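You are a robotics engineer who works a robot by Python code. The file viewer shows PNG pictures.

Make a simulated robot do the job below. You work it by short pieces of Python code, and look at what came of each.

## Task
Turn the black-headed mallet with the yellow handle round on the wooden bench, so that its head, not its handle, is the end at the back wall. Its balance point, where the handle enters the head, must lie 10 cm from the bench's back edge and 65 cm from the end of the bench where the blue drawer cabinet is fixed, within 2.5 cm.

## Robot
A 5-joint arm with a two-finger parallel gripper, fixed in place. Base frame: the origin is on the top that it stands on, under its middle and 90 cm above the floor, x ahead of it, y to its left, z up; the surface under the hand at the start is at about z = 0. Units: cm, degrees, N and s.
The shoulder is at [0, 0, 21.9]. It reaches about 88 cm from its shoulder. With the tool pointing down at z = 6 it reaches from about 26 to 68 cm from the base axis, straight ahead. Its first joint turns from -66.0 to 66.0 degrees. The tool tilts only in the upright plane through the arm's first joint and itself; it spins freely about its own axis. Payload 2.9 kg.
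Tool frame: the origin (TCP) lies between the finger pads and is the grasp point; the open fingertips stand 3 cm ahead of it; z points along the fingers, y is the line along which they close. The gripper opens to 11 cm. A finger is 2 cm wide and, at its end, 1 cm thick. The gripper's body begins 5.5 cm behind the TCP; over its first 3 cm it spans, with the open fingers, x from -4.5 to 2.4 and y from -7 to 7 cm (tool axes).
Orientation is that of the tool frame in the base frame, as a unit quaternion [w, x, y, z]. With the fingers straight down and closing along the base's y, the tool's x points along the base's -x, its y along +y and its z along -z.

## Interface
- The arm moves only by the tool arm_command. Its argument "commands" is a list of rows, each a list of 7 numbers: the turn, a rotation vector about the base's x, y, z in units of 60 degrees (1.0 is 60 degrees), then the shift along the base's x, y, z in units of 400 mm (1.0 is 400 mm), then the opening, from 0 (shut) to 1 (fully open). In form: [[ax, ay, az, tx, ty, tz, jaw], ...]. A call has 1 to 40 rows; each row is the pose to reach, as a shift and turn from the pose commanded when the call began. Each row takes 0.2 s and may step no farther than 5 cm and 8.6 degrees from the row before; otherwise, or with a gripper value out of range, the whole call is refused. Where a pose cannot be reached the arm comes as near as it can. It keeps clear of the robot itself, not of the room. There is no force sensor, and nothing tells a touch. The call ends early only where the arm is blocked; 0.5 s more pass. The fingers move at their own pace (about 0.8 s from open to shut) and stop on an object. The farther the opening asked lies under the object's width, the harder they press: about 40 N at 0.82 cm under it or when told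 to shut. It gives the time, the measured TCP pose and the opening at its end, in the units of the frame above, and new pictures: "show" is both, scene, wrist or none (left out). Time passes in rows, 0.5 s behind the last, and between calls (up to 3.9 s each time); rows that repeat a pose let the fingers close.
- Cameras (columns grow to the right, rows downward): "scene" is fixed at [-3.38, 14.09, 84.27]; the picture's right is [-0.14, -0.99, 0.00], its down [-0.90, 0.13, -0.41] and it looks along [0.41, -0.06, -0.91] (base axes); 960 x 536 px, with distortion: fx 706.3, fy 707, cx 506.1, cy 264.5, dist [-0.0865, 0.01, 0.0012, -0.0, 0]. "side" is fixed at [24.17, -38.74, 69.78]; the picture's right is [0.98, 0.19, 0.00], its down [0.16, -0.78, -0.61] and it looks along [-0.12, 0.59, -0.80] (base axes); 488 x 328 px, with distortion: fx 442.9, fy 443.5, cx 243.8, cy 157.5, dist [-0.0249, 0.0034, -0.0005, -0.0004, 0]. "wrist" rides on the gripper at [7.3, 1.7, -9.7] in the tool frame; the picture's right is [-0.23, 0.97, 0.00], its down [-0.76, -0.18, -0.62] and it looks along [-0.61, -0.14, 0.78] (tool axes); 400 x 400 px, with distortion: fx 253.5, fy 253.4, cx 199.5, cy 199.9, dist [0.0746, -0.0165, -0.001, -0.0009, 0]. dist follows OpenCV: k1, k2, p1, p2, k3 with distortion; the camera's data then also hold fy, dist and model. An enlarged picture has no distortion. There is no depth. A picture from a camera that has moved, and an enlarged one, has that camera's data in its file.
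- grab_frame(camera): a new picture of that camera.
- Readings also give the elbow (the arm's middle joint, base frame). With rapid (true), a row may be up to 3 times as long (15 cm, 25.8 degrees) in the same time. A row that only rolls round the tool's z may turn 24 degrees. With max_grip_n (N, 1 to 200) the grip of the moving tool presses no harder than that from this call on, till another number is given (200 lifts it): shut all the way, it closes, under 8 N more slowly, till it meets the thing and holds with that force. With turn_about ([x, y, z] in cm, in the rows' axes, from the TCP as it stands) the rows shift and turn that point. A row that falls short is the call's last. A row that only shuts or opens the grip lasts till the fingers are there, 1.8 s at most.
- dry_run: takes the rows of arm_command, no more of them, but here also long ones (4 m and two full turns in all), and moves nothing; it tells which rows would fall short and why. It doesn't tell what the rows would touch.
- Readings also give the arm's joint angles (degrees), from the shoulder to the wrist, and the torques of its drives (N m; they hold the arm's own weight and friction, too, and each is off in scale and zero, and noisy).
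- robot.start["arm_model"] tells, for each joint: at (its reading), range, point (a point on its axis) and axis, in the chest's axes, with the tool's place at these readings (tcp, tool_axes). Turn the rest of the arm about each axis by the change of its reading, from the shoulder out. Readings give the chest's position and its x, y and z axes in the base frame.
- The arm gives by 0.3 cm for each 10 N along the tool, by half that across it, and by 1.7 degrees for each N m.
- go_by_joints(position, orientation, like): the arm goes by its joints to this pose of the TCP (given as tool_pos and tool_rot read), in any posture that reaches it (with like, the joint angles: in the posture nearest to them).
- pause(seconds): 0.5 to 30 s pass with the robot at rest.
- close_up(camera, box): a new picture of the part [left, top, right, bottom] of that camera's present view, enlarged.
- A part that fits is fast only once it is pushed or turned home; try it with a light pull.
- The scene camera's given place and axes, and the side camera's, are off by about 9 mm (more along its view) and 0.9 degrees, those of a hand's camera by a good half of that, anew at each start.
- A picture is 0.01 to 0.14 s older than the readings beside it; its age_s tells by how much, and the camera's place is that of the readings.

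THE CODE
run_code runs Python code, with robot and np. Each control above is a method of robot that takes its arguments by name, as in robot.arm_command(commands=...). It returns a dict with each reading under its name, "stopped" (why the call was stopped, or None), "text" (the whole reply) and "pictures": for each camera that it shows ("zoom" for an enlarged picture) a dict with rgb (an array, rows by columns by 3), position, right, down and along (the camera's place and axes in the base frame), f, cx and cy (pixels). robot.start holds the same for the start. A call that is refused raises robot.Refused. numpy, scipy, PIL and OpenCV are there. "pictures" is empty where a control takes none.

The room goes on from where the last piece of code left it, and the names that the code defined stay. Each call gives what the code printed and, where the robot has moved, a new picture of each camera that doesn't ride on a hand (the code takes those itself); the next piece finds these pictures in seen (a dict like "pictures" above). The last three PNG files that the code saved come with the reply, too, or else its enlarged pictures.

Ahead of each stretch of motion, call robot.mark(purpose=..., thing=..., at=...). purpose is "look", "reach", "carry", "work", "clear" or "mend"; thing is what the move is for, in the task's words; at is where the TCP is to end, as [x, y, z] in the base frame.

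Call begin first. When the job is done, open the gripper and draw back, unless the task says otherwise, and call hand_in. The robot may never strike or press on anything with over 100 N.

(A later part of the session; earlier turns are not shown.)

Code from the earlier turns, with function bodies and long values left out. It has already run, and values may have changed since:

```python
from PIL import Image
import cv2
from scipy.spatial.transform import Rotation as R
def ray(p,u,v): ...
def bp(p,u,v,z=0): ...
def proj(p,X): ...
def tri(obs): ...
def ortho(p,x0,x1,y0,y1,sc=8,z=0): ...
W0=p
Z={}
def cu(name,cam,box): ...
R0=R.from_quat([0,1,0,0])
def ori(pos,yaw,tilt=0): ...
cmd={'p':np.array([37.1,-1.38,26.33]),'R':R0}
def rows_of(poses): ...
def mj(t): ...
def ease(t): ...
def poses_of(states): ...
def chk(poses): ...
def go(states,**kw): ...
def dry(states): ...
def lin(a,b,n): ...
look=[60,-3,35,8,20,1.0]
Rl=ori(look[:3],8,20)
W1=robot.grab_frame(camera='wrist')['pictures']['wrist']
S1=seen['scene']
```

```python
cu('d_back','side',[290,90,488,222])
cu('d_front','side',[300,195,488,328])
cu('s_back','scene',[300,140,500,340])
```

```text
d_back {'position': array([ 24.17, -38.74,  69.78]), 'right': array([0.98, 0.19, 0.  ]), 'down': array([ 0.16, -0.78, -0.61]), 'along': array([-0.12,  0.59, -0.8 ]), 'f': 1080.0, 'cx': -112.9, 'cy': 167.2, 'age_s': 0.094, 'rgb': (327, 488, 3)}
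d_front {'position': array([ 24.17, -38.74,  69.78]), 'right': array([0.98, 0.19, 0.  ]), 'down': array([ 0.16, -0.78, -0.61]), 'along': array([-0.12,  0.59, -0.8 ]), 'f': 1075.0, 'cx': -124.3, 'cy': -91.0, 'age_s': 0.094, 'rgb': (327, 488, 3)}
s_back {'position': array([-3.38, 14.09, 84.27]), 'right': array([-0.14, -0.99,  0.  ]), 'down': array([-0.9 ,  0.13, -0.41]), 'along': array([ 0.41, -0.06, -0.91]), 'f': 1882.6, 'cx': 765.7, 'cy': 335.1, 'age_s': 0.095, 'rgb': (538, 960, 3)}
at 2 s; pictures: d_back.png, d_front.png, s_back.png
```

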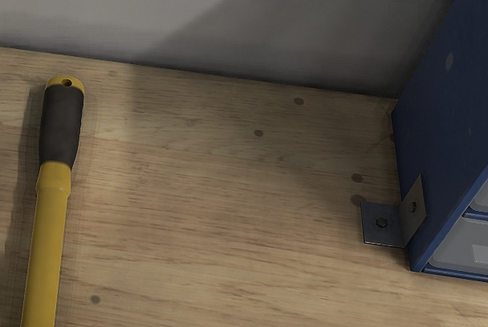

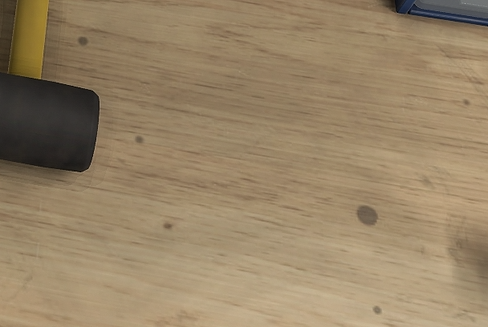

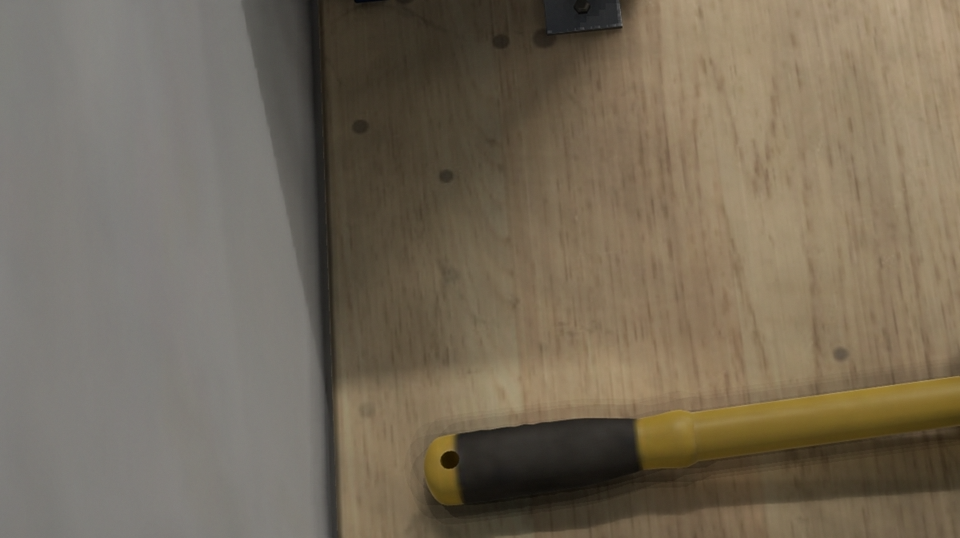

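```python
from scipy.optimize import least_squares
def dark(p,u,v,r):
    g=p['rgb'].astype(float).mean(2)
    for _ in range(3):
        x0,y0=int(round(u)),int(round(v))
        ys,xs=np.mgrid[max(0,y0-r):min(g.shape[0],y0+r+1),max(0,x0-r):min(g.shape[1],x0+r+1)]
        a=g[ys,xs];bg=np.percentile(a,70);w=np.clip(bg-a-0.4*(bg-a.min()),0,None)
        u,v=(w*xs).sum()/w.sum(),(w*ys).sum()/w.sum()
    return u,v
OB=[] # name, camkey, pic, u, v, sigma px
def add(n,c,p,u,v,r=0,sg=0.7):
    if r: u,v=dark(p,u,v,r)
    OB.append((n,c,p,u,v,sg))
sm=Z['s_mid'];df=Z['d_front'];db=Z['d_back'];sc=Z['s_card'];wc=Z['w1_card']
for n,u,v,r in [('A',644,110,14),('B',533,407,9),('C',642,326,6),('D',733,285,6),('E',205,259,9),('F',250,147,9),('G',133,217,9),('H',740,99,6)]: add(n,'s',sm,u,v,r,1.0)
add('I','s',sc,305,344,7,1.2)
for n,u,v,r in [('A',367,215,14),('B',83,41,7),('C',139,140,6),('D',168,226,6),('H',377,310,6),('I',466,102,5)]: add(n,'d',df,u,v,r)
for n,u,v,r in [('E',259,133,6),('F',357,178,7),('G',299,101,7)]: add(n,'d',db,u,v,r)
for n,u,v,r in [('A',196,173.5,5),('B',240.5,9,5),('C',187.5,70.5,3),('D',150,98.5,3),('F',359.5,141,3),('H',160,181,2),('I',219,189.5,2)]: add(n,'w',W0,u,v,r,0.4)
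for n,u,v in [('c1',249,186),('c2',520,161.5),('c3',494,37),('c4',231,60)]: add(n,'s',sc,u,v,0,1.2)
for n,u,v in [('c1',343.5,69.5),('c2',56.5,99),('c3',79,256),('c4',325.5,232.5)]: add(n,'w',wc,u,v,0,1.0)
for n,u,v in [('c1',272,231.5),('c2',209.5,241)]: add(n,'w',W0,u,v,0,0.7)
def corr(p,d):
    B=np.stack([p['right'],p['down'],p['along']],1).astype(float)
    B2=B@R.from_rotvec(np.radians(d[3:6])).as_matrix()
    q=dict(p);q['position']=np.array(p['position'])+B@d[:3];q['right'],q['down'],q['along']=B2.T
    return q
CI={'s':0,'d':1,'w':2}
PRI=np.array([.5,.5,.8,.55,.55,.55]*2+[.3,.3,.45,.32,.32,.32])
FIX={}   # known 3D points
FREE3=set()
def solve(verbose=True):
    names=sorted({o[0] for o in OB}-set(FIX))
    X0=[]
    for n in names:
        os_=[o for o in OB if o[0]==n]
        X0+=list(tri([(o[2],o[3],o[4]) for o in os_])[0] if n in FREE3 else bp(os_[0][2],os_[0][3],os_[0][4]))
    wk=sorted({tuple(np.round(o[2]['position'],2)) for o in OB if o[1]=='w'})
    nw=len(wk)
    def res(x):
        P={n:x[19+6*nw+3*i:22+6*nw+3*i] for i,n in enumerate(names)}
        r=[]
        for n,c,p,u,v,sg in OB:
            d=x[6*CI[c]:6*CI[c]+6]
            if c=='w':
                k=wk.index(tuple(np.round(p['position'],2)));d=d+x[19+6*k:25+6*k]
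            X=P[n] if n in P else FIX[n]
            r+=list((proj(corr(p,d),X)[0]-[u,v])/sg)
        r+=list(x[:18]/PRI)+[x[18]/0.1]+list(x[19:19+6*nw]/np.array([.1,.1,.1,.12,.12,.12]*nw))
        r+=[(P[n][2]-x[18]-(0.1 if n[0]=='c' else 0))/0.03 for n in names if n not in FREE3]
        return np.array(r)
    so=least_squares(res,np.r_[np.zeros(19+6*nw),X0],loss='soft_l1',f_scale=2)
    x=so.x;cov=np.linalg.inv(so.jac.T@so.jac)
    def C(c,p,xx=None):
        xx=x if xx is None else xx
        d=xx[6*CI[c]:6*CI[c]+6]
        k=tuple(np.round(p['position'],2))
        if c=='w' and k in wk: d=d+xx[19+6*wk.index(k):25+6*wk.index(k)]
        return corr(p,d)
    if verbose:
        print('off',x[:18].reshape(3,6),'z',x[18]);print('view',x[19:19+6*nw].reshape(-1,6))
        r=res(x)
        print('rms',np.sqrt(np.mean(r[:2*len(OB)]**2)),[(o[0],o[1],np.round(r[2*i:2*i+2],1)) for i,o in enumerate(OB) if np.hypot(*r[2*i:2*i+2])>2])
        print({n:np.round(x[19+6*nw+3*i:22+6*nw+3*i],2).tolist() for i,n in enumerate(names)})
    return C,x,cov
C,xs_,cov=solve()
def unc(c,p,u,v,z=0):
    sm_=np.random.multivariate_normal(xs_,cov,150)
    return bp(C(c,p),u,v,z+xs_[18]),np.std([bp(C(c,p,q),u,v,z+q[18]) for q in sm_],0)
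we=Z['w1_end']
for u,v in [(30,205),(105,200),(240,191),(368,182)]: print('end',bp(we,u,v),unc('w',we,u,v))
for u,v in [(322,20),(329,200),(336,400),(341,530)]: print('back s',unc('s',Z['s_back'],u,v))
for u,v in [(0,46.5),(130,63),(390,98)]: print('back d',unc('d',db,u,v))
print('hole',tri([(C('s',Z['s_mal']),90,354),(C('d',Z['d_mal']),248,42)]))
print('head',tri([(C('s',Z['s_mal']),797,271),(C('d',Z['d_mal']),223,261)]))
print('entry',bp(C('s',Z['s_mal']),724,283,2.8))
```

```text
off [[ 0.23  0.16 -0.63 -0.18  0.32 -1.01]
 [ 0.65 -0.04 -0.27  0.23  0.11  0.45]
 [ 0.02 -0.28 -0.25  0.04 -0.02  0.22]] z 0.003249909365593003
view [[ 0.02  0.01 -0.03 -0.03  0.02  0.03]
 [-0.02 -0.04  0.02  0.04 -0.02 -0.01]]
rms 12.241615617145028 [('I', 'w', array([100.4,  19.8]))]
{'A': [51.87, -5.38, 0.0], 'B': [32.1, 4.63, -0.0], 'C': [36.59, -2.7, 0.0], 'D': [38.74, -8.66, 0.0], 'E': [44.35, 23.26, 0.0], 'F': [52.14, 19.97, 0.0], 'G': [47.79, 27.48, 0.0], 'H': [51.97, -11.76, 0.01], 'I': [59.55, 4.56, 0.0], 'c1': [68.73, 6.1, 0.11], 'c2': [68.7, -6.67, 0.1], 'c3': [76.39, -6.72, 0.1], 'c4': [76.36, 6.08, 0.11]}
end [101.39 -35.96   0.  ] (array([100.49, -35.67,   0.  ]), array([0.66, 0.56, 0.1 ]))
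end [101.37 -24.8    0.  ] (array([100.54, -24.62,   0.  ]), array([0.68, 0.46, 0.09]))
end [101.34  -5.33   0.  ] (array([100.63,  -5.29,   0.  ]), array([0.62, 0.43, 0.1 ]))
end [101.21  12.42   0.  ] (array([100.61,  12.38,   0.  ]), array([0.64, 0.42, 0.1 ]))
back s (array([54.53, 29.22,  0.  ]), array([0.41, 0.32, 0.1 ]))
back s (array([43.64, 29.2 ,  0.  ]), array([0.33, 0.36, 0.09]))
back s (array([32.61, 29.22,  0.  ]), array([0.35, 0.34, 0.1 ]))
back s (array([25.98, 29.21,  0.  ]), array([0.3 , 0.39, 0.1 ]))
back d (array([21.9 , 29.15,  0.  ]), array([0.35, 0.33, 0.09]))
back d (array([33.4 , 29.28,  0.  ]), array([0.37, 0.36, 0.11]))
back d (array([55.51, 29.28,  0.  ]), array([0.4 , 0.37, 0.1 ]))
hole (array([28.06, 23.68,  2.33]), [np.float64(0.02686298171556833), np.float64(0.026862981715571107)])
head (array([28.06, -4.2 ,  2.86]), [np.float64(0.12275801957040418), np.float64(0.1227580195704087)])
entry [27.81 -1.3   2.8 ]
at 2 s; pictures: none, as the robot has not moved
```

```python
OB[:]=[o for o in OB if not(o[0]=='I' and o[1]=='w')]
C,xs_,cov=solve()
def trap(t,a=0.22):
    v=1/(1-a)
    if t<a: return v*(t/2-a/(2*np.pi)*np.sin(np.pi*t/a))
    if t>1-a: return 1-trap(1-t,a)
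    return v*(t-a/2)
def lint(a,b,n):
    a=np.array(a,float);b=np.array(b,float);return [a+(b-a)*trap(i/n) for i in range(1,n+1)]
pre=[27.9,0.5,13,-90.5,0,0.6]
st=lint(cmd['s'],pre,16)
dry(st+lin(pre,[27.9,0.5,3.6,-90.5,0,0.6],5))
```

```text
off [[ 0.32  0.13 -0.63 -0.18  0.25 -1.  ]
 [ 0.47 -0.08 -0.18  0.19  0.26  0.37]
 [ 0.05 -0.22 -0.17  0.14 -0.03  0.24]] z 0.001920467483122552
view [[ 0.01  0.01 -0.02 -0.01  0.01  0.03]
 [-0.01 -0.04  0.02  0.03 -0.02 -0.  ]]
rms 0.23769387011778287 []
{'A': [51.9, -5.35, 0.0], 'B': [32.14, 4.65, -0.0], 'C': [36.62, -2.68, 0.0], 'D': [38.77, -8.64, 0.0], 'E': [44.4, 23.29, 0.0], 'F': [52.18, 19.98, 0.0], 'G': [47.84, 27.52, 0.0], 'H': [51.99, -11.73, 0.01], 'I': [59.64, 4.64, 0.0], 'c1': [68.76, 6.14, 0.1], 'c2': [68.73, -6.63, 0.1], 'c3': [76.42, -6.68, 0.1], 'c4': [76.4, 6.12, 0.1]}
(21, np.float64(3.13), np.float64(8.06))
every row is in reach
at 2 s; pictures: scene, side
```

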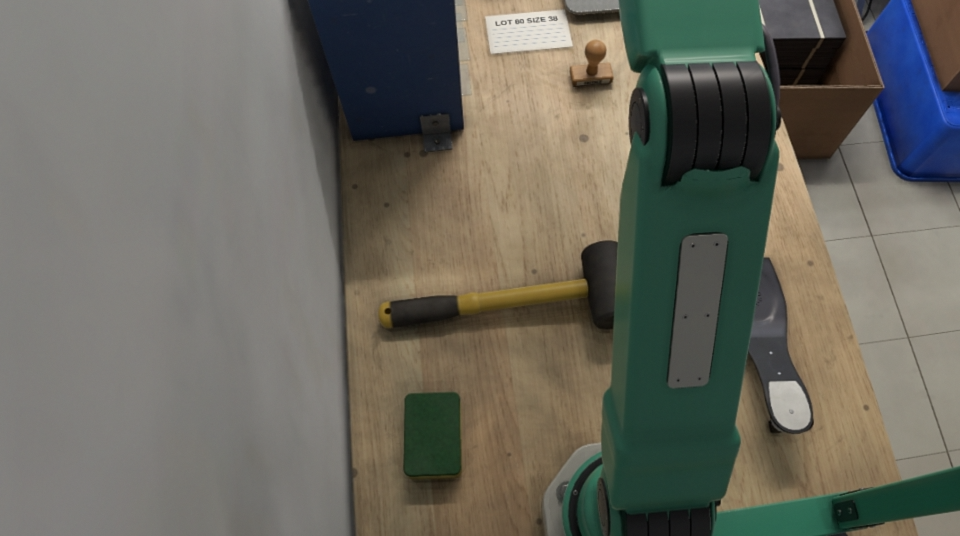

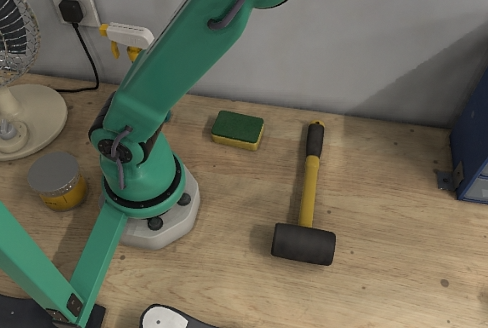

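```python
robot.mark(purpose='reach',thing='the black-headed mallet with the yellow handle',at=[27.9,0.5,3.6])
r2=go(st)
W2=robot.grab_frame(camera='wrist')['pictures']['wrist']
Image.fromarray(W2['rgb']).resize((1000,1000),Image.LANCZOS).save('w2.png')
print({a:b for a,b in W2.items() if a!='rgb'})
for n,X in dict(A=[51.9,-5.35,0],B=[32.14,4.65,0],C=[36.62,-2.68,0],D=[38.77,-8.64,0],H=[51.99,-11.73,0],entry=[27.85,-1.3,2.8]).items(): print(n,proj(C('w',W2),X)[0]*2.5)
```

```text
(16, np.float64(3.13), np.float64(8.06))
clock: 6.1
tool_pos: [27.78, 0.54, 13.1]
tool_rot: [0.001, 0.71, 0.704, 0.001]
width: 6.58
joint angles: [-1.1, -1.2, 0.0, 137.8, 0.0, 43.2, 91.6]
joint torques: [-0.22, -5.57, -0.4, -4.16, -0.08, -0.12, -0.03]
elbow: [1.94, 0.05, 56.04]
joints allow a turn about the tool's z of: [80.0, -260.0]
chest position: [0.02, -0.01, 21.99]
chest axes: [[1.0, 0.0, 0.0], [0.0, 1.0, 0.0], [0.0, 0.0, 1.0]]
{'position': array([29.48,  7.82, 23.  ]), 'right': array([ 0.97, -0.23,  0.  ]), 'down': array([-0.19, -0.76,  0.62]), 'along': array([-0.14, -0.61, -0.78]), 'f': 253.5, 'cx': 199.5, 'cy': 199.9, 'fy': 253.4, 'dist': array([ 0.07, -0.02, -0.  , -0.  ,  0.  ]), 'model': 'radial', 'age_s': 0.029}
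A [1226.53  254.68]
B [602.45  98.77]
C [752.01 296.35]
D [804.81 420.63]
H [1155.53  412.95]
entry [510.81 351.65]
at 6 s; pictures: scene, side, w2.png
```

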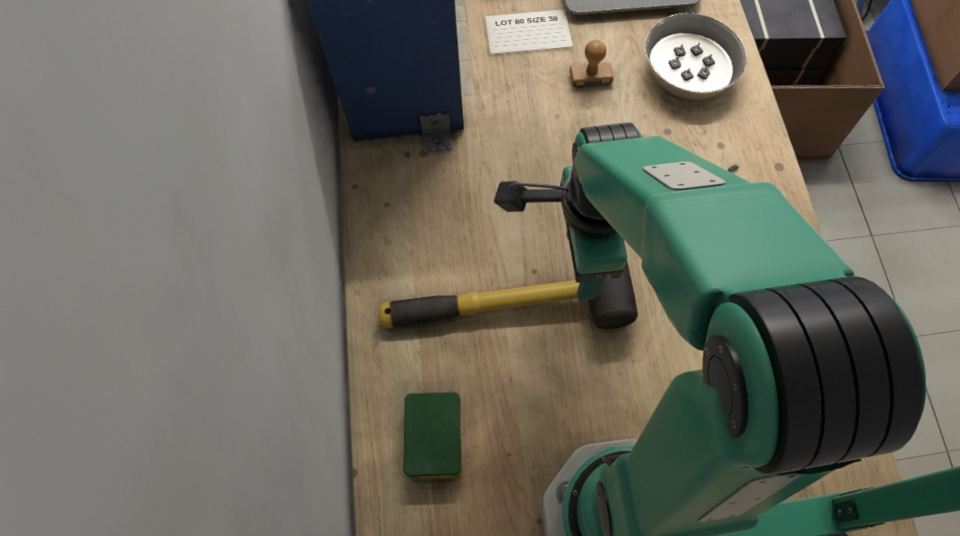

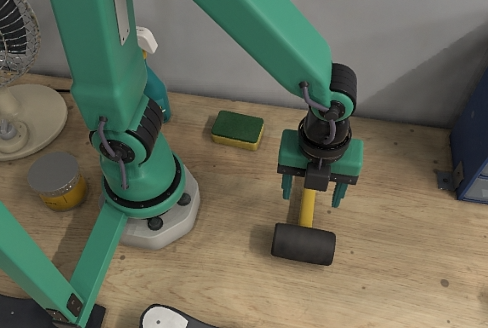

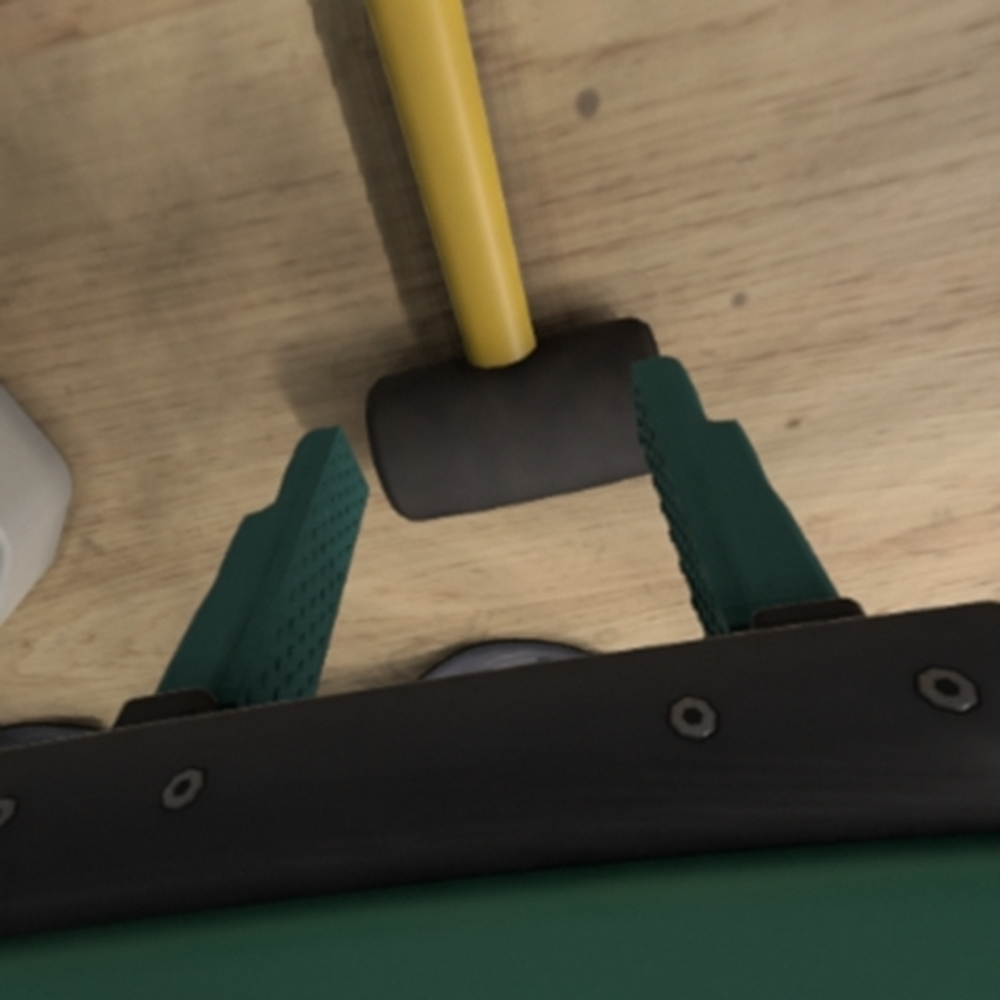

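```python
S2=seen['scene'];D2=seen['side']
for n,u,v,r in [('B',587,102,8),('C',739,299,5),('D',794,423,5)]: add(n,'w',W2,u/2.5-0.3,v/2.5-0.3,r,0.5)
C,xs_,cov=solve()
c2=C('w',W2)
# handle's outline from the yellow mask
def yellow(p):
    h=cv2.cvtColor(p['rgb'],cv2.COLOR_RGB2HSV);return (h[...,0]>18)&(h[...,0]<30)&(h[...,1]>140)&(h[...,2]>80)
m=yellow(W2)
for v in (5,40,80,120,135):
    us=np.where(m[v])[0];a=bp(c2,us.min()-.5,v,2.75);b=bp(c2,us.max()+.5,v,2.75);print(v,(a+b)/2,b[0]-a[0])
print('entry',bp(c2,469/2.5,359/2.5,2.8),bp(c2,536/2.5,343/2.5,2.8))
print('entry s',bp(C('s',Z['s_mal']),719,254,2.8),bp(C('s',Z['s_mal']),727,311,2.8))
print('hole',tri([(C('s',Z['s_mal']),90,354),(C('d',Z['d_mal']),248,42)]))
print('head',tri([(C('s',Z['s_mal']),797,271),(C('d',Z['d_mal']),223,261),(c2,520/2.5,420/2.5)]))
for u,v in [(30,205),(240,191)]: print('end',unc('w',we,u,v))
for u,v in [(329,200),(336,400)]: print('back s',unc('s',Z['s_back'],u,v))
cu('s_far','scene',[540,0,860,220])
cu('d_hand2','side',[250,100,390,280])
```

```text
off [[ 0.2   0.2  -0.76 -0.28  0.22 -1.01]
 [ 0.36 -0.16 -0.02  0.27  0.21  0.37]
 [ 0.2  -0.35 -0.32  0.23  0.01  0.25]] z 0.0029363786157024035
view [[ 0.02 -0.   -0.    0.    0.01  0.01]
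 [-0.    0.   -0.03 -0.   -0.    0.02]
 [-0.   -0.03  0.01  0.03 -0.01  0.01]]
rms 0.20970096508872585 []
{'A': [51.65, -5.14, 0.0], 'B': [31.9, 4.85, -0.0], 'C': [36.38, -2.47, 0.0], 'D': [38.53, -8.43, 0.0], 'E': [44.15, 23.5, 0.0], 'F': [51.93, 20.19, 0.0], 'G': [47.59, 27.73, 0.0], 'H': [51.75, -11.52, 0.01], 'I': [59.38, 4.85, 0.0], 'c1': [68.49, 6.35, 0.11], 'c2': [68.46, -6.41, 0.1], 'c3': [76.13, -6.45, 0.1], 'c4': [76.11, 6.33, 0.11]}
5 [27.79  8.09  2.75] 2.224777709123284
40 [27.76  6.27  2.75] 2.204687599198838
80 [27.78  3.79  2.75] 2.206064244790891
120 [27.83  0.75  2.75] 2.439768716558973
135 [27.84 -0.57  2.75] 2.2115565199187586
entry [26.63 -1.05  2.8 ] [28.99 -1.03  2.8 ]
entry s [28.86 -1.1   2.8 ] [26.43 -1.    2.8 ]
hole (array([27.86, 23.91,  2.32]), [np.float64(0.019325597795760693), np.float64(0.019325597795774054)])
head (array([27.85, -3.94,  2.77]), [np.float64(0.12846360687269895), np.float64(0.13169578995900924), np.float64(0.08320547292175708)])
end (array([100.04, -35.24,   0.  ]), array([0.53, 0.36, 0.1 ]))
end (array([100.22,  -5.01,   0.  ]), array([0.38, 0.28, 0.1 ]))
back s (array([43.44, 29.45,  0.  ]), array([0.15, 0.15, 0.11]))
back s (array([32.42, 29.46,  0.  ]), array([0.14, 0.19, 0.1 ]))
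s_far {'position': array([-3.38, 14.09, 84.27]), 'right': array([-0.14, -0.99,  0.  ]), 'down': array([-0.9 ,  0.13, -0.41]), 'along': array([ 0.41, -0.06, -0.91]), 'f': 1651.9, 'cx': 11.1, 'cy': 641.6, 'age_s': 0.067, 'rgb': (538, 960, 3)}
d_hand2 {'position': array([ 24.17, -38.74,  69.78]), 'right': array([0.98, 0.19, 0.  ]), 'down': array([ 0.16, -0.78, -0.61]), 'along': array([-0.12,  0.59, -0.8 ]), 'f': 803.2, 'cx': 105.0, 'cy': 104.4, 'age_s': 0.065, 'rgb': (327, 488, 3)}
at 6 s; pictures: s_far.png, d_hand2.png
```

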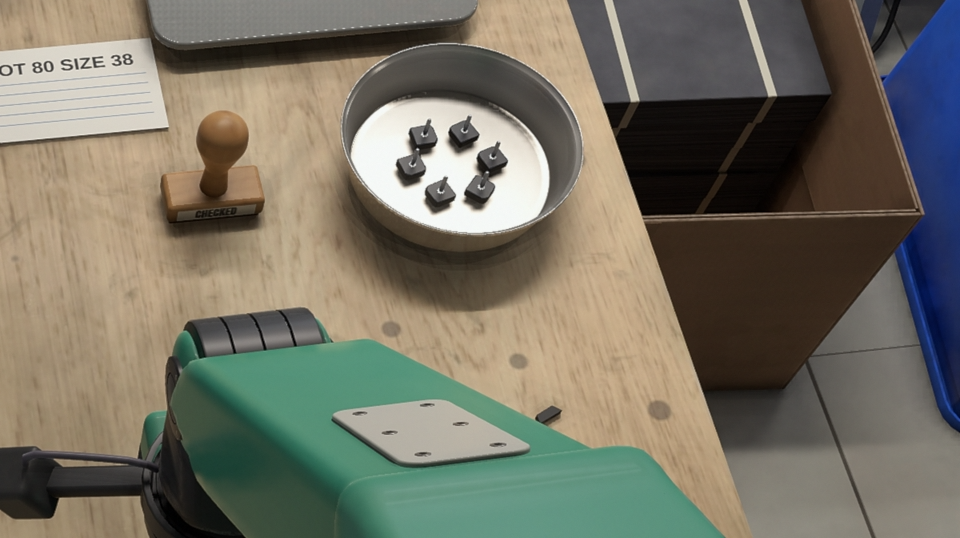

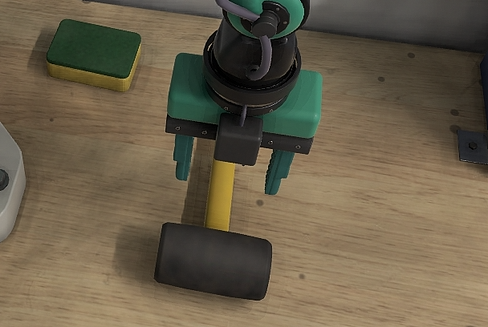

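```python
g=[27.9,0.55,3.6,-90,0,0.5]
st=lin(cmd['s'],g,6)
gc=np.array(g,float);gc[5]=0
r3=go(st+[np.array(g,float),gc])
W3=robot.grab_frame(camera='wrist')['pictures']['wrist']
Image.fromarray(W3['rgb']).resize((800,800),Image.LANCZOS).save('w3.png')
cu('d_g','side',[250,120,390,280])
```

```text
(8, np.float64(2.35), np.float64(0.13))
clock: 8.5
tool_pos: [27.62, 0.6, 3.62]
tool_rot: [-0.001, 0.71, 0.704, -0.001]
width: 2.3
joint angles: [-1.2, 15.3, 0.0, 141.7, 0.0, 23.2, 91.7]
joint torques: [-0.22, -7.91, -0.38, -3.67, -0.07, -0.78, -0.29]
elbow: [11.88, 0.29, 53.95]
joints allow a turn about the tool's z of: [80.0, -260.0]
chest position: [0.02, -0.01, 21.99]
chest axes: [[1.0, 0.0, 0.0], [0.0, 1.0, 0.0], [0.0, 0.0, 1.0]]
d_g {'position': array([ 24.17, -38.74,  69.78]), 'right': array([0.98, 0.19, 0.  ]), 'down': array([ 0.16, -0.78, -0.61]), 'along': array([-0.12,  0.59, -0.8 ]), 'f': 903.5, 'cx': 87.6, 'cy': 76.5, 'age_s': 0.073, 'rgb': (327, 488, 3)}
at 9 s; pictures: scene, side, w3.png, d_g.png
```

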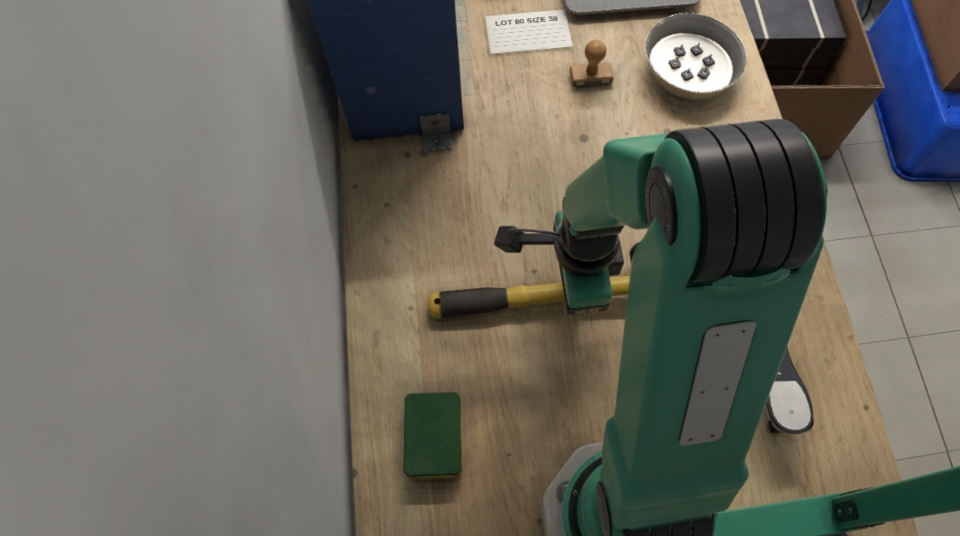

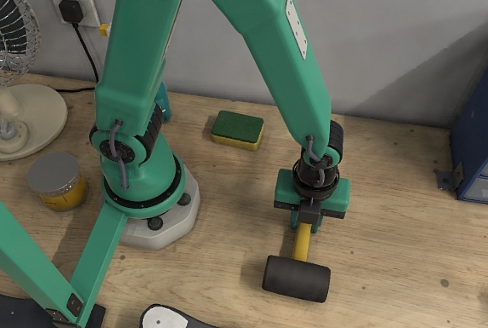

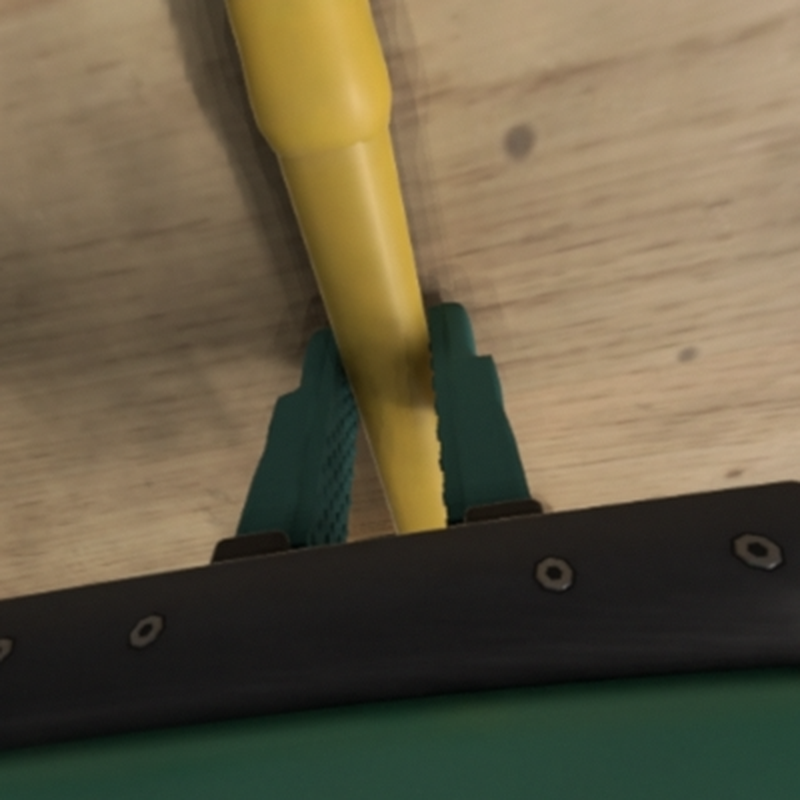

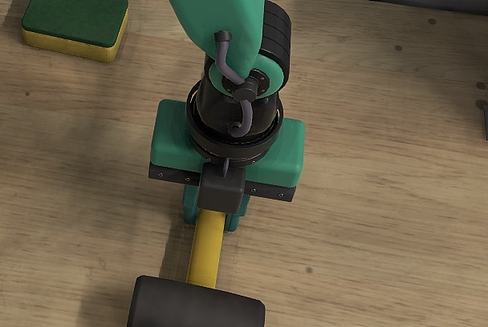

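```python
S3=seen['scene'];D3=seen['side']
cu('d_g2','side',[220,170,400,320])
cu('s_g2','scene',[400,200,680,360])
print(r3['stopped'])
```

```text
d_g2 {'position': array([ 24.17, -38.74,  69.78]), 'right': array([0.98, 0.19, 0.  ]), 'down': array([ 0.16, -0.78, -0.61]), 'along': array([-0.12,  0.59, -0.8 ]), 'f': 960.2, 'cx': 99.2, 'cy': -27.1, 'age_s': 0.073, 'rgb': (327, 488, 3)}
s_g2 {'position': array([-3.38, 14.09, 84.27]), 'right': array([-0.14, -0.99,  0.  ]), 'down': array([-0.9 ,  0.13, -0.41]), 'along': array([ 0.41, -0.06, -0.91]), 'f': 2360.2, 'cx': 365.3, 'cy': 216.8, 'age_s': 0.075, 'rgb': (538, 960, 3)}
None
at 9 s; pictures: d_g2.png, s_g2.png
```

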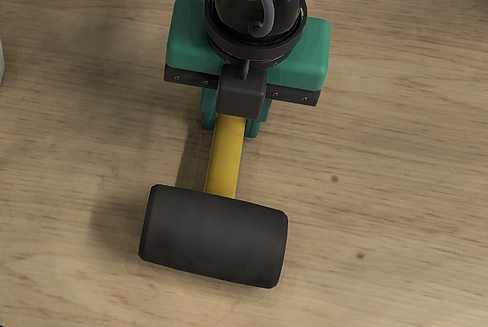

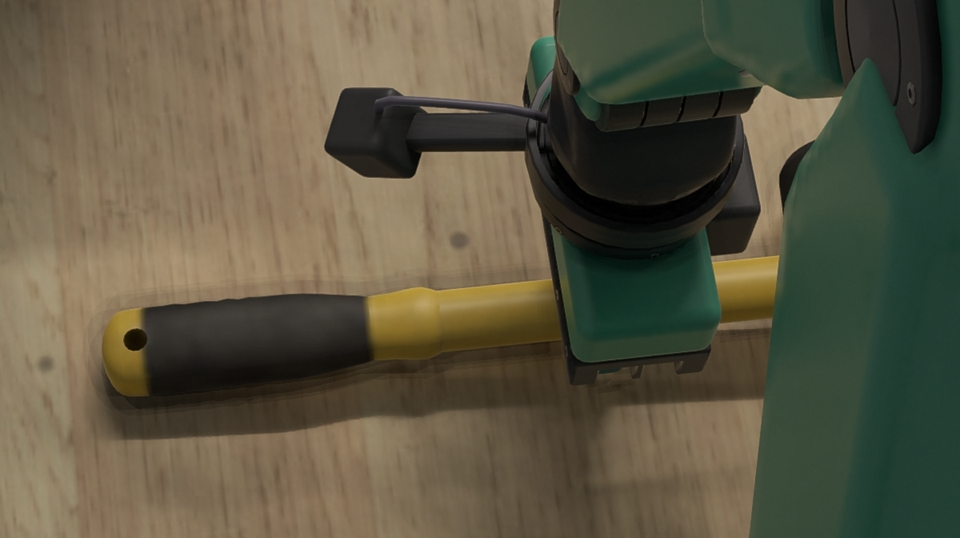

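```python
cs=C('s',Z['s_g2']);cd=C('d',Z['d_g2'])
print('hole',bp(cs,135,339,2.32))
print('head now',bp(cd,213,236,2.77),'before',bp(C('d',Z['d_mal']),223,261,2.77))
print('head ends',bp(cd,144,222,2.77),bp(cd,284,250,2.77))
c3=C('w',W3)
print('collar',bp(c3,278/2,153/2,2.6),bp(c3,388/2,135/2,2.6))
print('collar before',bp(C('s',Z['s_mal']),383,298,2.6),bp(C('s',Z['s_mal']),386,357,2.6), 'now',bp(cs,438,291,2.6),bp(cs,441,352,2.6))
print('handle s',bp(cs,770,287,2.7),bp(cs,540,312,2.6))
Image.fromarray(ortho(C('s',S1),-10,70,-40,35,12)).save('os1.png')
Image.fromarray(ortho(C('d',D3),-10,70,-40,35,12,2.77)).save('od3.png')
```

```text
hole [28.39 17.68  2.32]
head now [ 27.43 -10.12   2.77] before [27.97 -3.87  2.77]
head ends [ 22.32 -10.01   2.77] [ 32.58 -10.21   2.77]
collar [26.92  6.26  2.6 ] [29.1   6.06  2.6 ]
collar before [28.68 12.32  2.6 ] [26.22 12.47  2.6 ] now [28.83  6.19  2.6 ] [26.39  6.42  2.6 ]
handle s [27.44 -6.24  2.7 ] [27.53  2.51  2.6 ]
at 9 s; pictures: os1.png, od3.png
```

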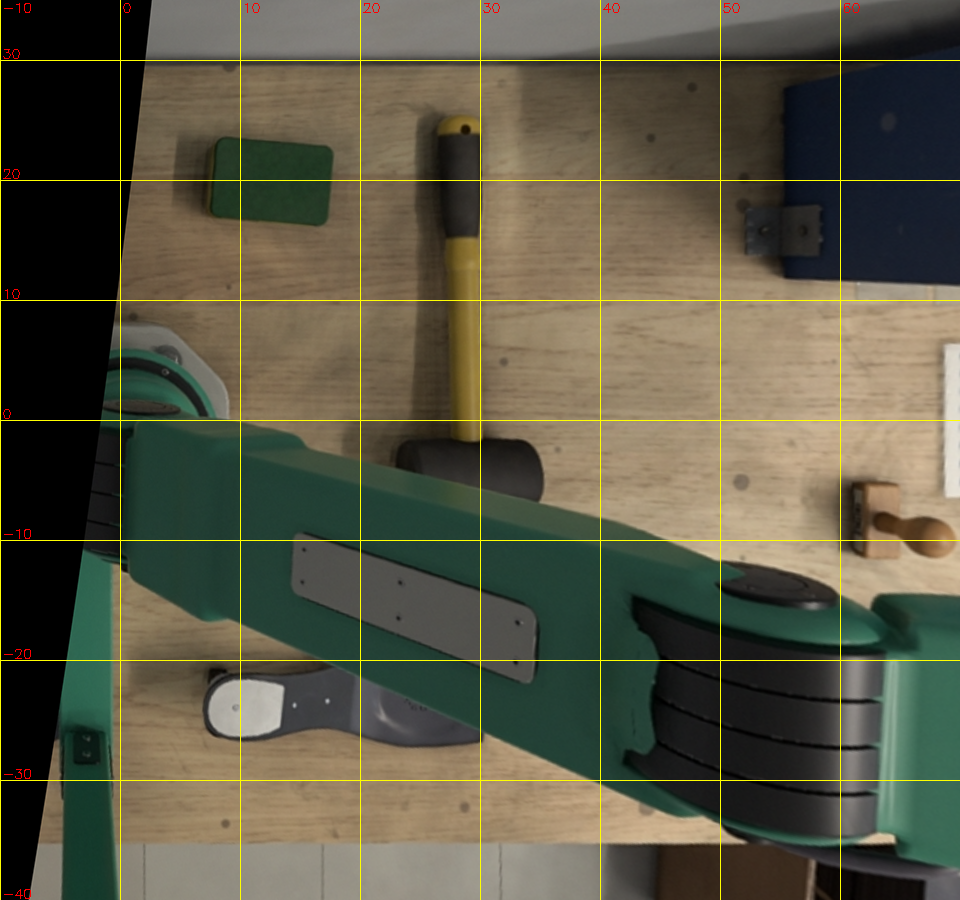

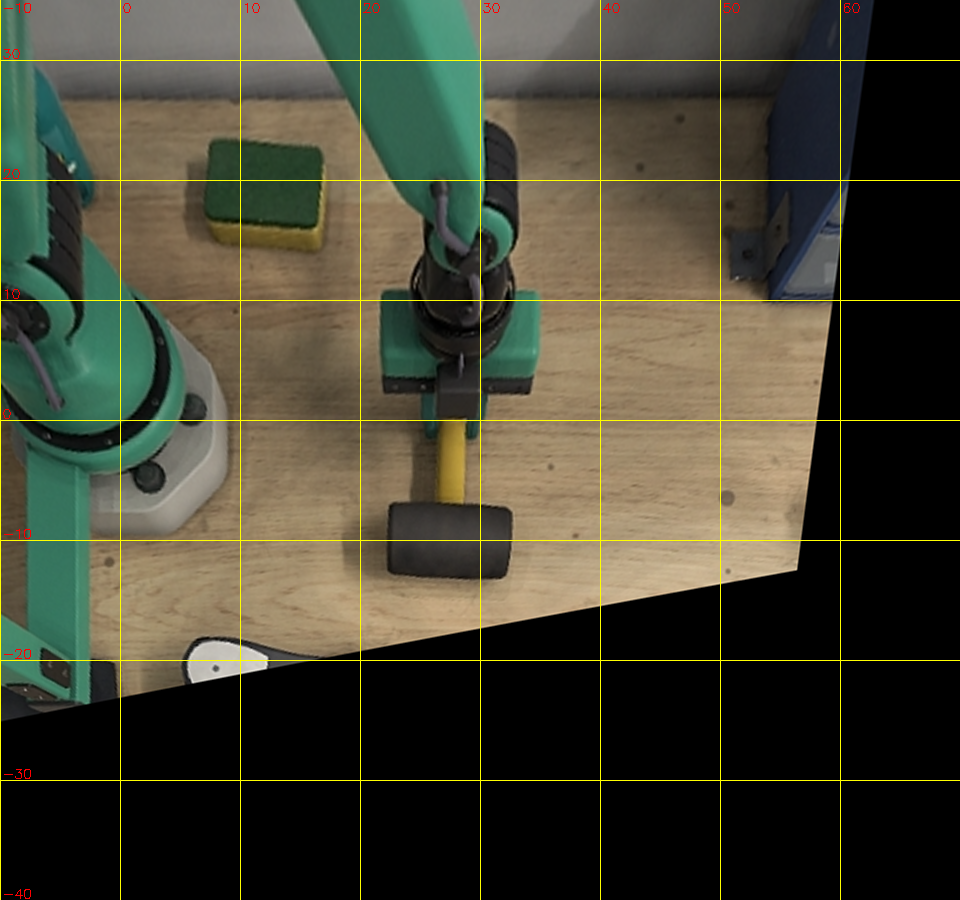

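```python
g2=np.array([27.7,-5.5,3.6,-91,0,0.45])
robot.mark(purpose='mend',thing='the black-headed mallet with the yellow handle',at=[27.7,-5.5,3.6])
o=cmd['s'].copy();o[5]=0.45
gc=g2.copy();gc[5]=0
r4=go([o]+lin(o,g2,5)+[g2,gc])
W4=robot.grab_frame(camera='wrist')['pictures']['wrist']
Image.fromarray(W4['rgb']).resize((800,800),Image.LANCZOS).save('w4.png')
cu('d_g4','side',[220,170,400,320])
cu('s_g4','scene',[400,200,680,360])
```

```text
(8, np.float64(1.87), np.float64(0.31))
clock: 11.4
tool_pos: [27.62, -5.46, 3.81]
tool_rot: [-0.002, 0.714, 0.7, -0.002]
width: 2.26
joint angles: [11.2, 15.8, 0.0, 140.9, 0.0, 23.6, 80.0]
joint torques: [-0.39, -7.74, -0.4, -3.89, -0.07, -0.64, -0.12]
elbow: [11.86, -2.33, 53.74]
joints allow a turn about the tool's z of: [90.0, -250.0]
chest position: [0.02, -0.01, 21.99]
chest axes: [[1.0, 0.0, 0.0], [0.0, 1.0, 0.0], [0.0, 0.0, 1.0]]
d_g4 {'position': array([ 24.17, -38.74,  69.78]), 'right': array([0.98, 0.19, 0.  ]), 'down': array([ 0.16, -0.78, -0.61]), 'along': array([-0.12,  0.59, -0.8 ]), 'f': 960.2, 'cx': 99.2, 'cy': -27.1, 'age_s': 0.049, 'rgb': (327, 488, 3)}
s_g4 {'position': array([-3.38, 14.09, 84.27]), 'right': array([-0.14, -0.99,  0.  ]), 'down': array([-0.9 ,  0.13, -0.41]), 'along': array([ 0.41, -0.06, -0.91]), 'f': 2360.2, 'cx': 365.3, 'cy': 216.8, 'age_s': 0.051, 'rgb': (538, 960, 3)}
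at 11 s; pictures: scene, side, w4.png, d_g4.png, s_g4.png
```

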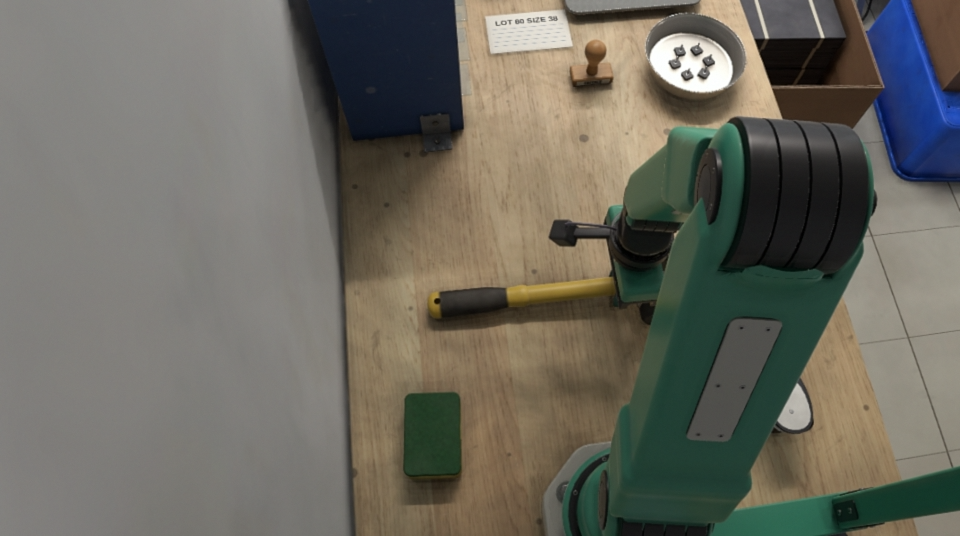

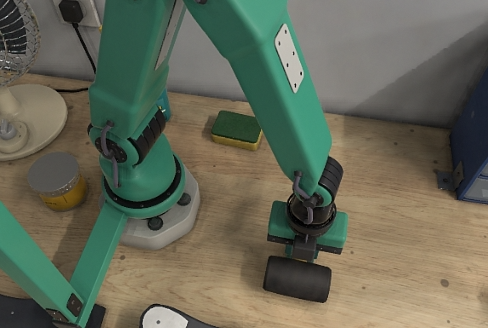

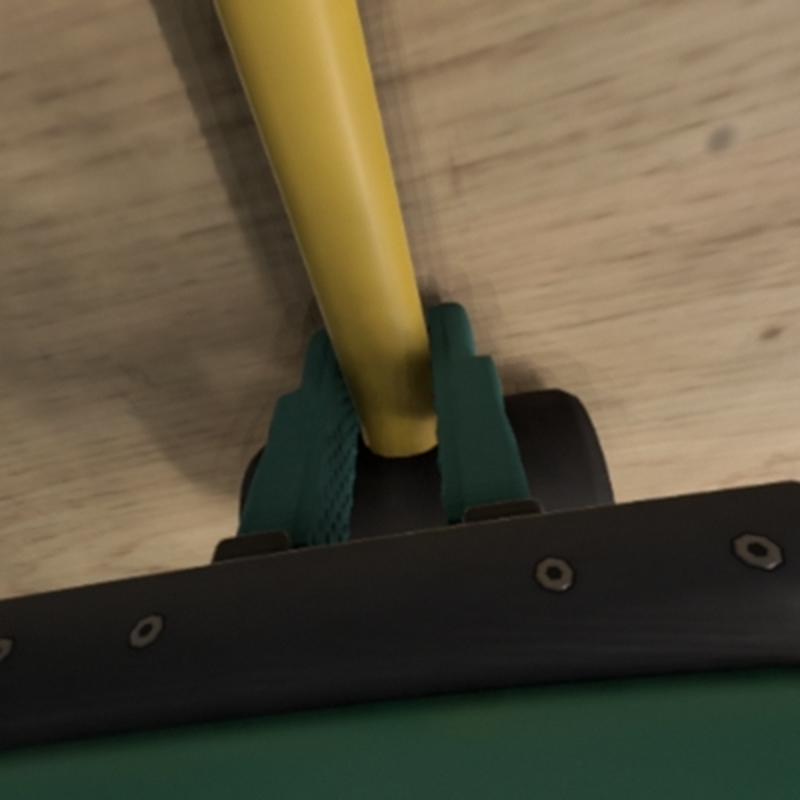

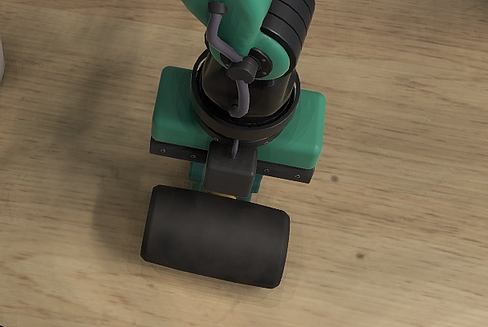

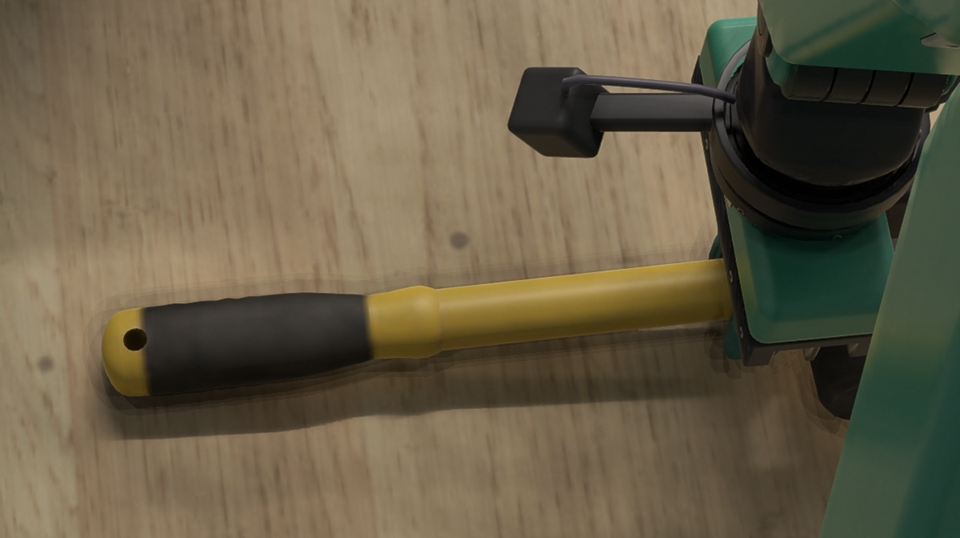

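```python
a=cmd['s'].copy();b=np.array([35.25,17.65,6.0,90.8,0,0])
N=33;carry=[]
for i in range(1,N+1):
    u=trap(np.clip((i-2)/(N-2),0,1),0.2)
    q=a+(b-a)*u
    q[0]+=9.0*np.sin(np.pi*u)
    q[2]=3.6+6.4*ease(min(i/6,1))-4.0*ease(np.clip((i-(N-8))/8,0,1))
    q[5]=0;carry.append(q)
for q in carry[::2]:
    th=np.radians(q[3]+179.2);d=np.array([np.cos(th),np.sin(th)]);n=np.array([-d[1],d[0]])
    hs=q[:2]+np.outer(np.linspace(0,24.6,20),d)
    hd=np.array([q[:2]-d*k+n*l for k in (1.8,7.4) for l in (-5.2,5.2)])
    al=np.vstack([hs,hd])
    print(q[:4],'base %.1f wall %.1f cab %.1f'%(np.linalg.norm(al,axis=1).min(),29.45-al[:,1].max(),np.hypot(np.clip(55.4-al[:,0],0,None),np.clip(10.5-al[:,1],0,None)).min()),hs[-1])
dry(carry)
```

```text
[ 27.7   -5.5    4.03 -91.  ] base 23.6 wall 10.4 cab 26.9 [28.47 19.09]
[ 27.73  -5.48   6.8  -90.85] base 23.6 wall 10.3 cab 27.0 [28.44 19.11]
[ 28.44  -5.02   9.57 -87.23] base 24.3 wall 9.9 cab 27.5 [27.6  19.57]
[ 30.47  -3.69  10.   -76.81] base 26.6 wall 9.1 cab 24.5 [25.19 20.33]
[ 33.15  -1.86  10.   -62.41] base 28.8 wall 9.3 cab 20.4 [22.07 20.1 ]
[ 35.61   0.01  10.   -47.75] base 26.7 wall 11.0 cab 16.7 [19.33 18.45]
[ 37.68   1.87  10.   -33.09] base 23.3 wall 13.9 cab 12.1 [17.26 15.59]
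[ 39.27   3.74  10.   -18.43] base 19.9 wall 17.6 cab 8.6 [16.04 11.84]
[40.3   5.61 10.   -3.77] base 17.5 wall 18.8 cab 7.3 [15.78  7.57]
[40.77  7.48 10.   10.9 ] base 16.9 wall 15.6 cab 8.3 [16.55  3.16]
[40.67  9.34 10.   25.56] base 18.4 wall 12.3 cab 6.5 [18.33 -0.96]
[40.05 11.21 10.   40.22] base 21.5 wall 9.5 cab 6.3 [21.05 -4.41]
[38.99 13.08 10.   54.88] base 25.5 wall 7.3 cab 7.9 [24.56 -6.85]
[37.6  14.94  9.41 69.54] base 29.8 wall 5.7 cab 10.3 [28.68 -7.98]
[36.18 16.61  8.   82.63] base 33.5 wall 4.8 cab 13.0 [32.68 -7.74]
[35.39 17.5   6.59 89.61] base 35.0 wall 4.4 cab 14.7 [34.87 -7.1 ]
[35.25 17.65  6.   90.8 ] base 35.3 wall 4.4 cab 14.9 [35.25 -6.95]
(33, np.float64(1.63), np.float64(7.33))
would fall short: row 31, 32, 33 (row 31: joint 5 at its end (1 is at the shoulder); short by 0.3 cm and 124.0 degrees; another posture of the arm reaches the last pose)
at 11 s; pictures: scene, side
```

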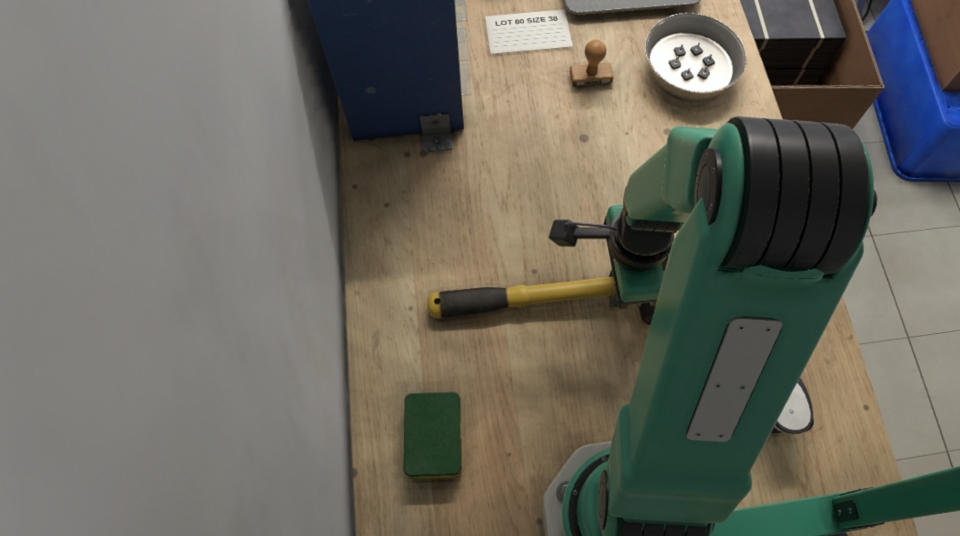

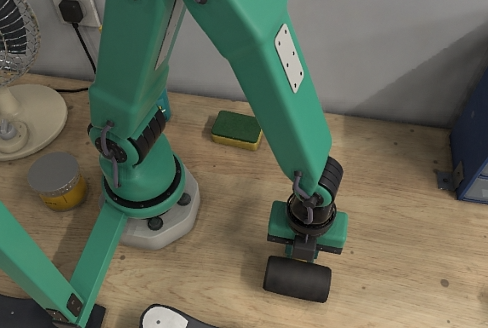

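```python
def rows_of(poses):
    out=[];prev=np.zeros(3)
    for P,Rr,j in poses:
        v=(Rr*cmd['R'].inv()).as_rotvec();n=np.linalg.norm(v)
        if n>1e-6:
            alt=v*(1-2*np.pi/n)
            if np.linalg.norm(alt-prev)<np.linalg.norm(v-prev): v=alt
        prev=v
        out.append([float(x) for x in list(v/np.radians(60))+list((np.array(P)-cmd['p'])/40)+[j]])
    return out
print(np.array(rows_of(poses_of(carry)))[-5:])
dry(carry)
```

```text
[[0.   0.   2.89 0.21 0.55 0.11 0.  ]
 [0.   0.   2.97 0.2  0.57 0.09 0.  ]
 [0.   0.   3.01 0.19 0.57 0.07 0.  ]
 [0.   0.   3.03 0.19 0.58 0.06 0.  ]
 [0.   0.   3.03 0.19 0.58 0.06 0.  ]]
(33, np.float64(1.63), np.float64(7.33))
every row is in reach
at 11 s; pictures: scene, side
```

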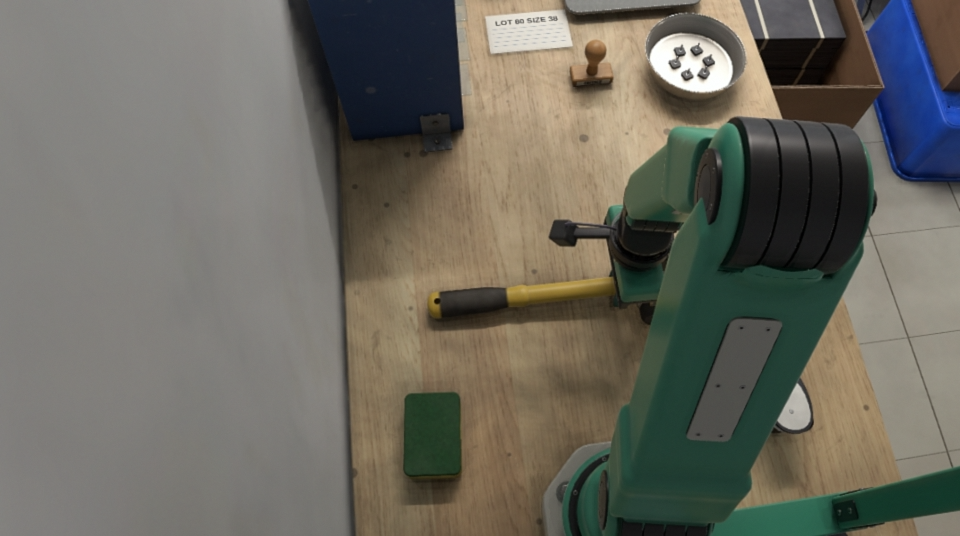

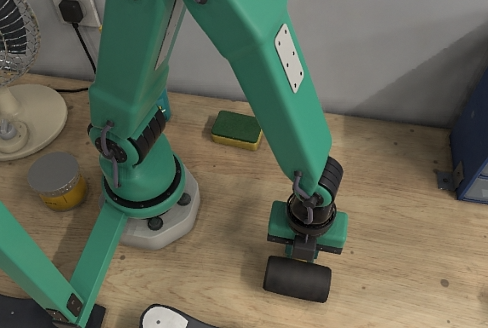

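```python
robot.mark(purpose='carry',thing='the black-headed mallet with the yellow handle',at=[35.25,17.65,3.7])
r5=go(carry)
W5=robot.grab_frame(camera='wrist')['pictures']['wrist']
Image.fromarray(W5['rgb']).resize((800,800),Image.LANCZOS).save('w5.png')
cu('d_g5','side',[270,90,470,290])
cu('s_g5','scene',[320,130,700,340])
```

```text
(33, np.float64(1.63), np.float64(7.33))
clock: 18.4
tool_pos: [35.27, 17.65, 6.24]
tool_rot: [0.003, 0.711, -0.704, -0.001]
width: 2.26
joint angles: [-26.5, 24.5, 0.0, 118.6, 0.0, 37.3, -64.1]
joint torques: [-0.37, -11.4, -0.41, -4.87, -0.09, -0.1, -0.12]
elbow: [14.94, 7.54, 51.8]
joints allow a turn about the tool's z of: [230.0, -100.0]
chest position: [0.02, -0.01, 21.99]
chest axes: [[1.0, 0.0, 0.0], [0.0, 1.0, 0.0], [0.0, 0.0, 1.0]]
d_g5 {'position': array([ 24.17, -38.74,  69.78]), 'right': array([0.98, 0.19, 0.  ]), 'down': array([ 0.16, -0.78, -0.61]), 'along': array([-0.12,  0.59, -0.8 ]), 'f': 719.8, 'cx': 66.3, 'cy': 110.2, 'age_s': 0.087, 'rgb': (327, 488, 3)}
s_g5 {'position': array([-3.38, 14.09, 84.27]), 'right': array([-0.14, -0.99,  0.  ]), 'down': array([-0.9 ,  0.13, -0.41]), 'along': array([ 0.41, -0.06, -0.91]), 'f': 1766.7, 'cx': 469.8, 'cy': 343.7, 'age_s': 0.089, 'rgb': (538, 960, 3)}
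at 18 s; pictures: scene, side, w5.png, d_g5.png, s_g5.png
```

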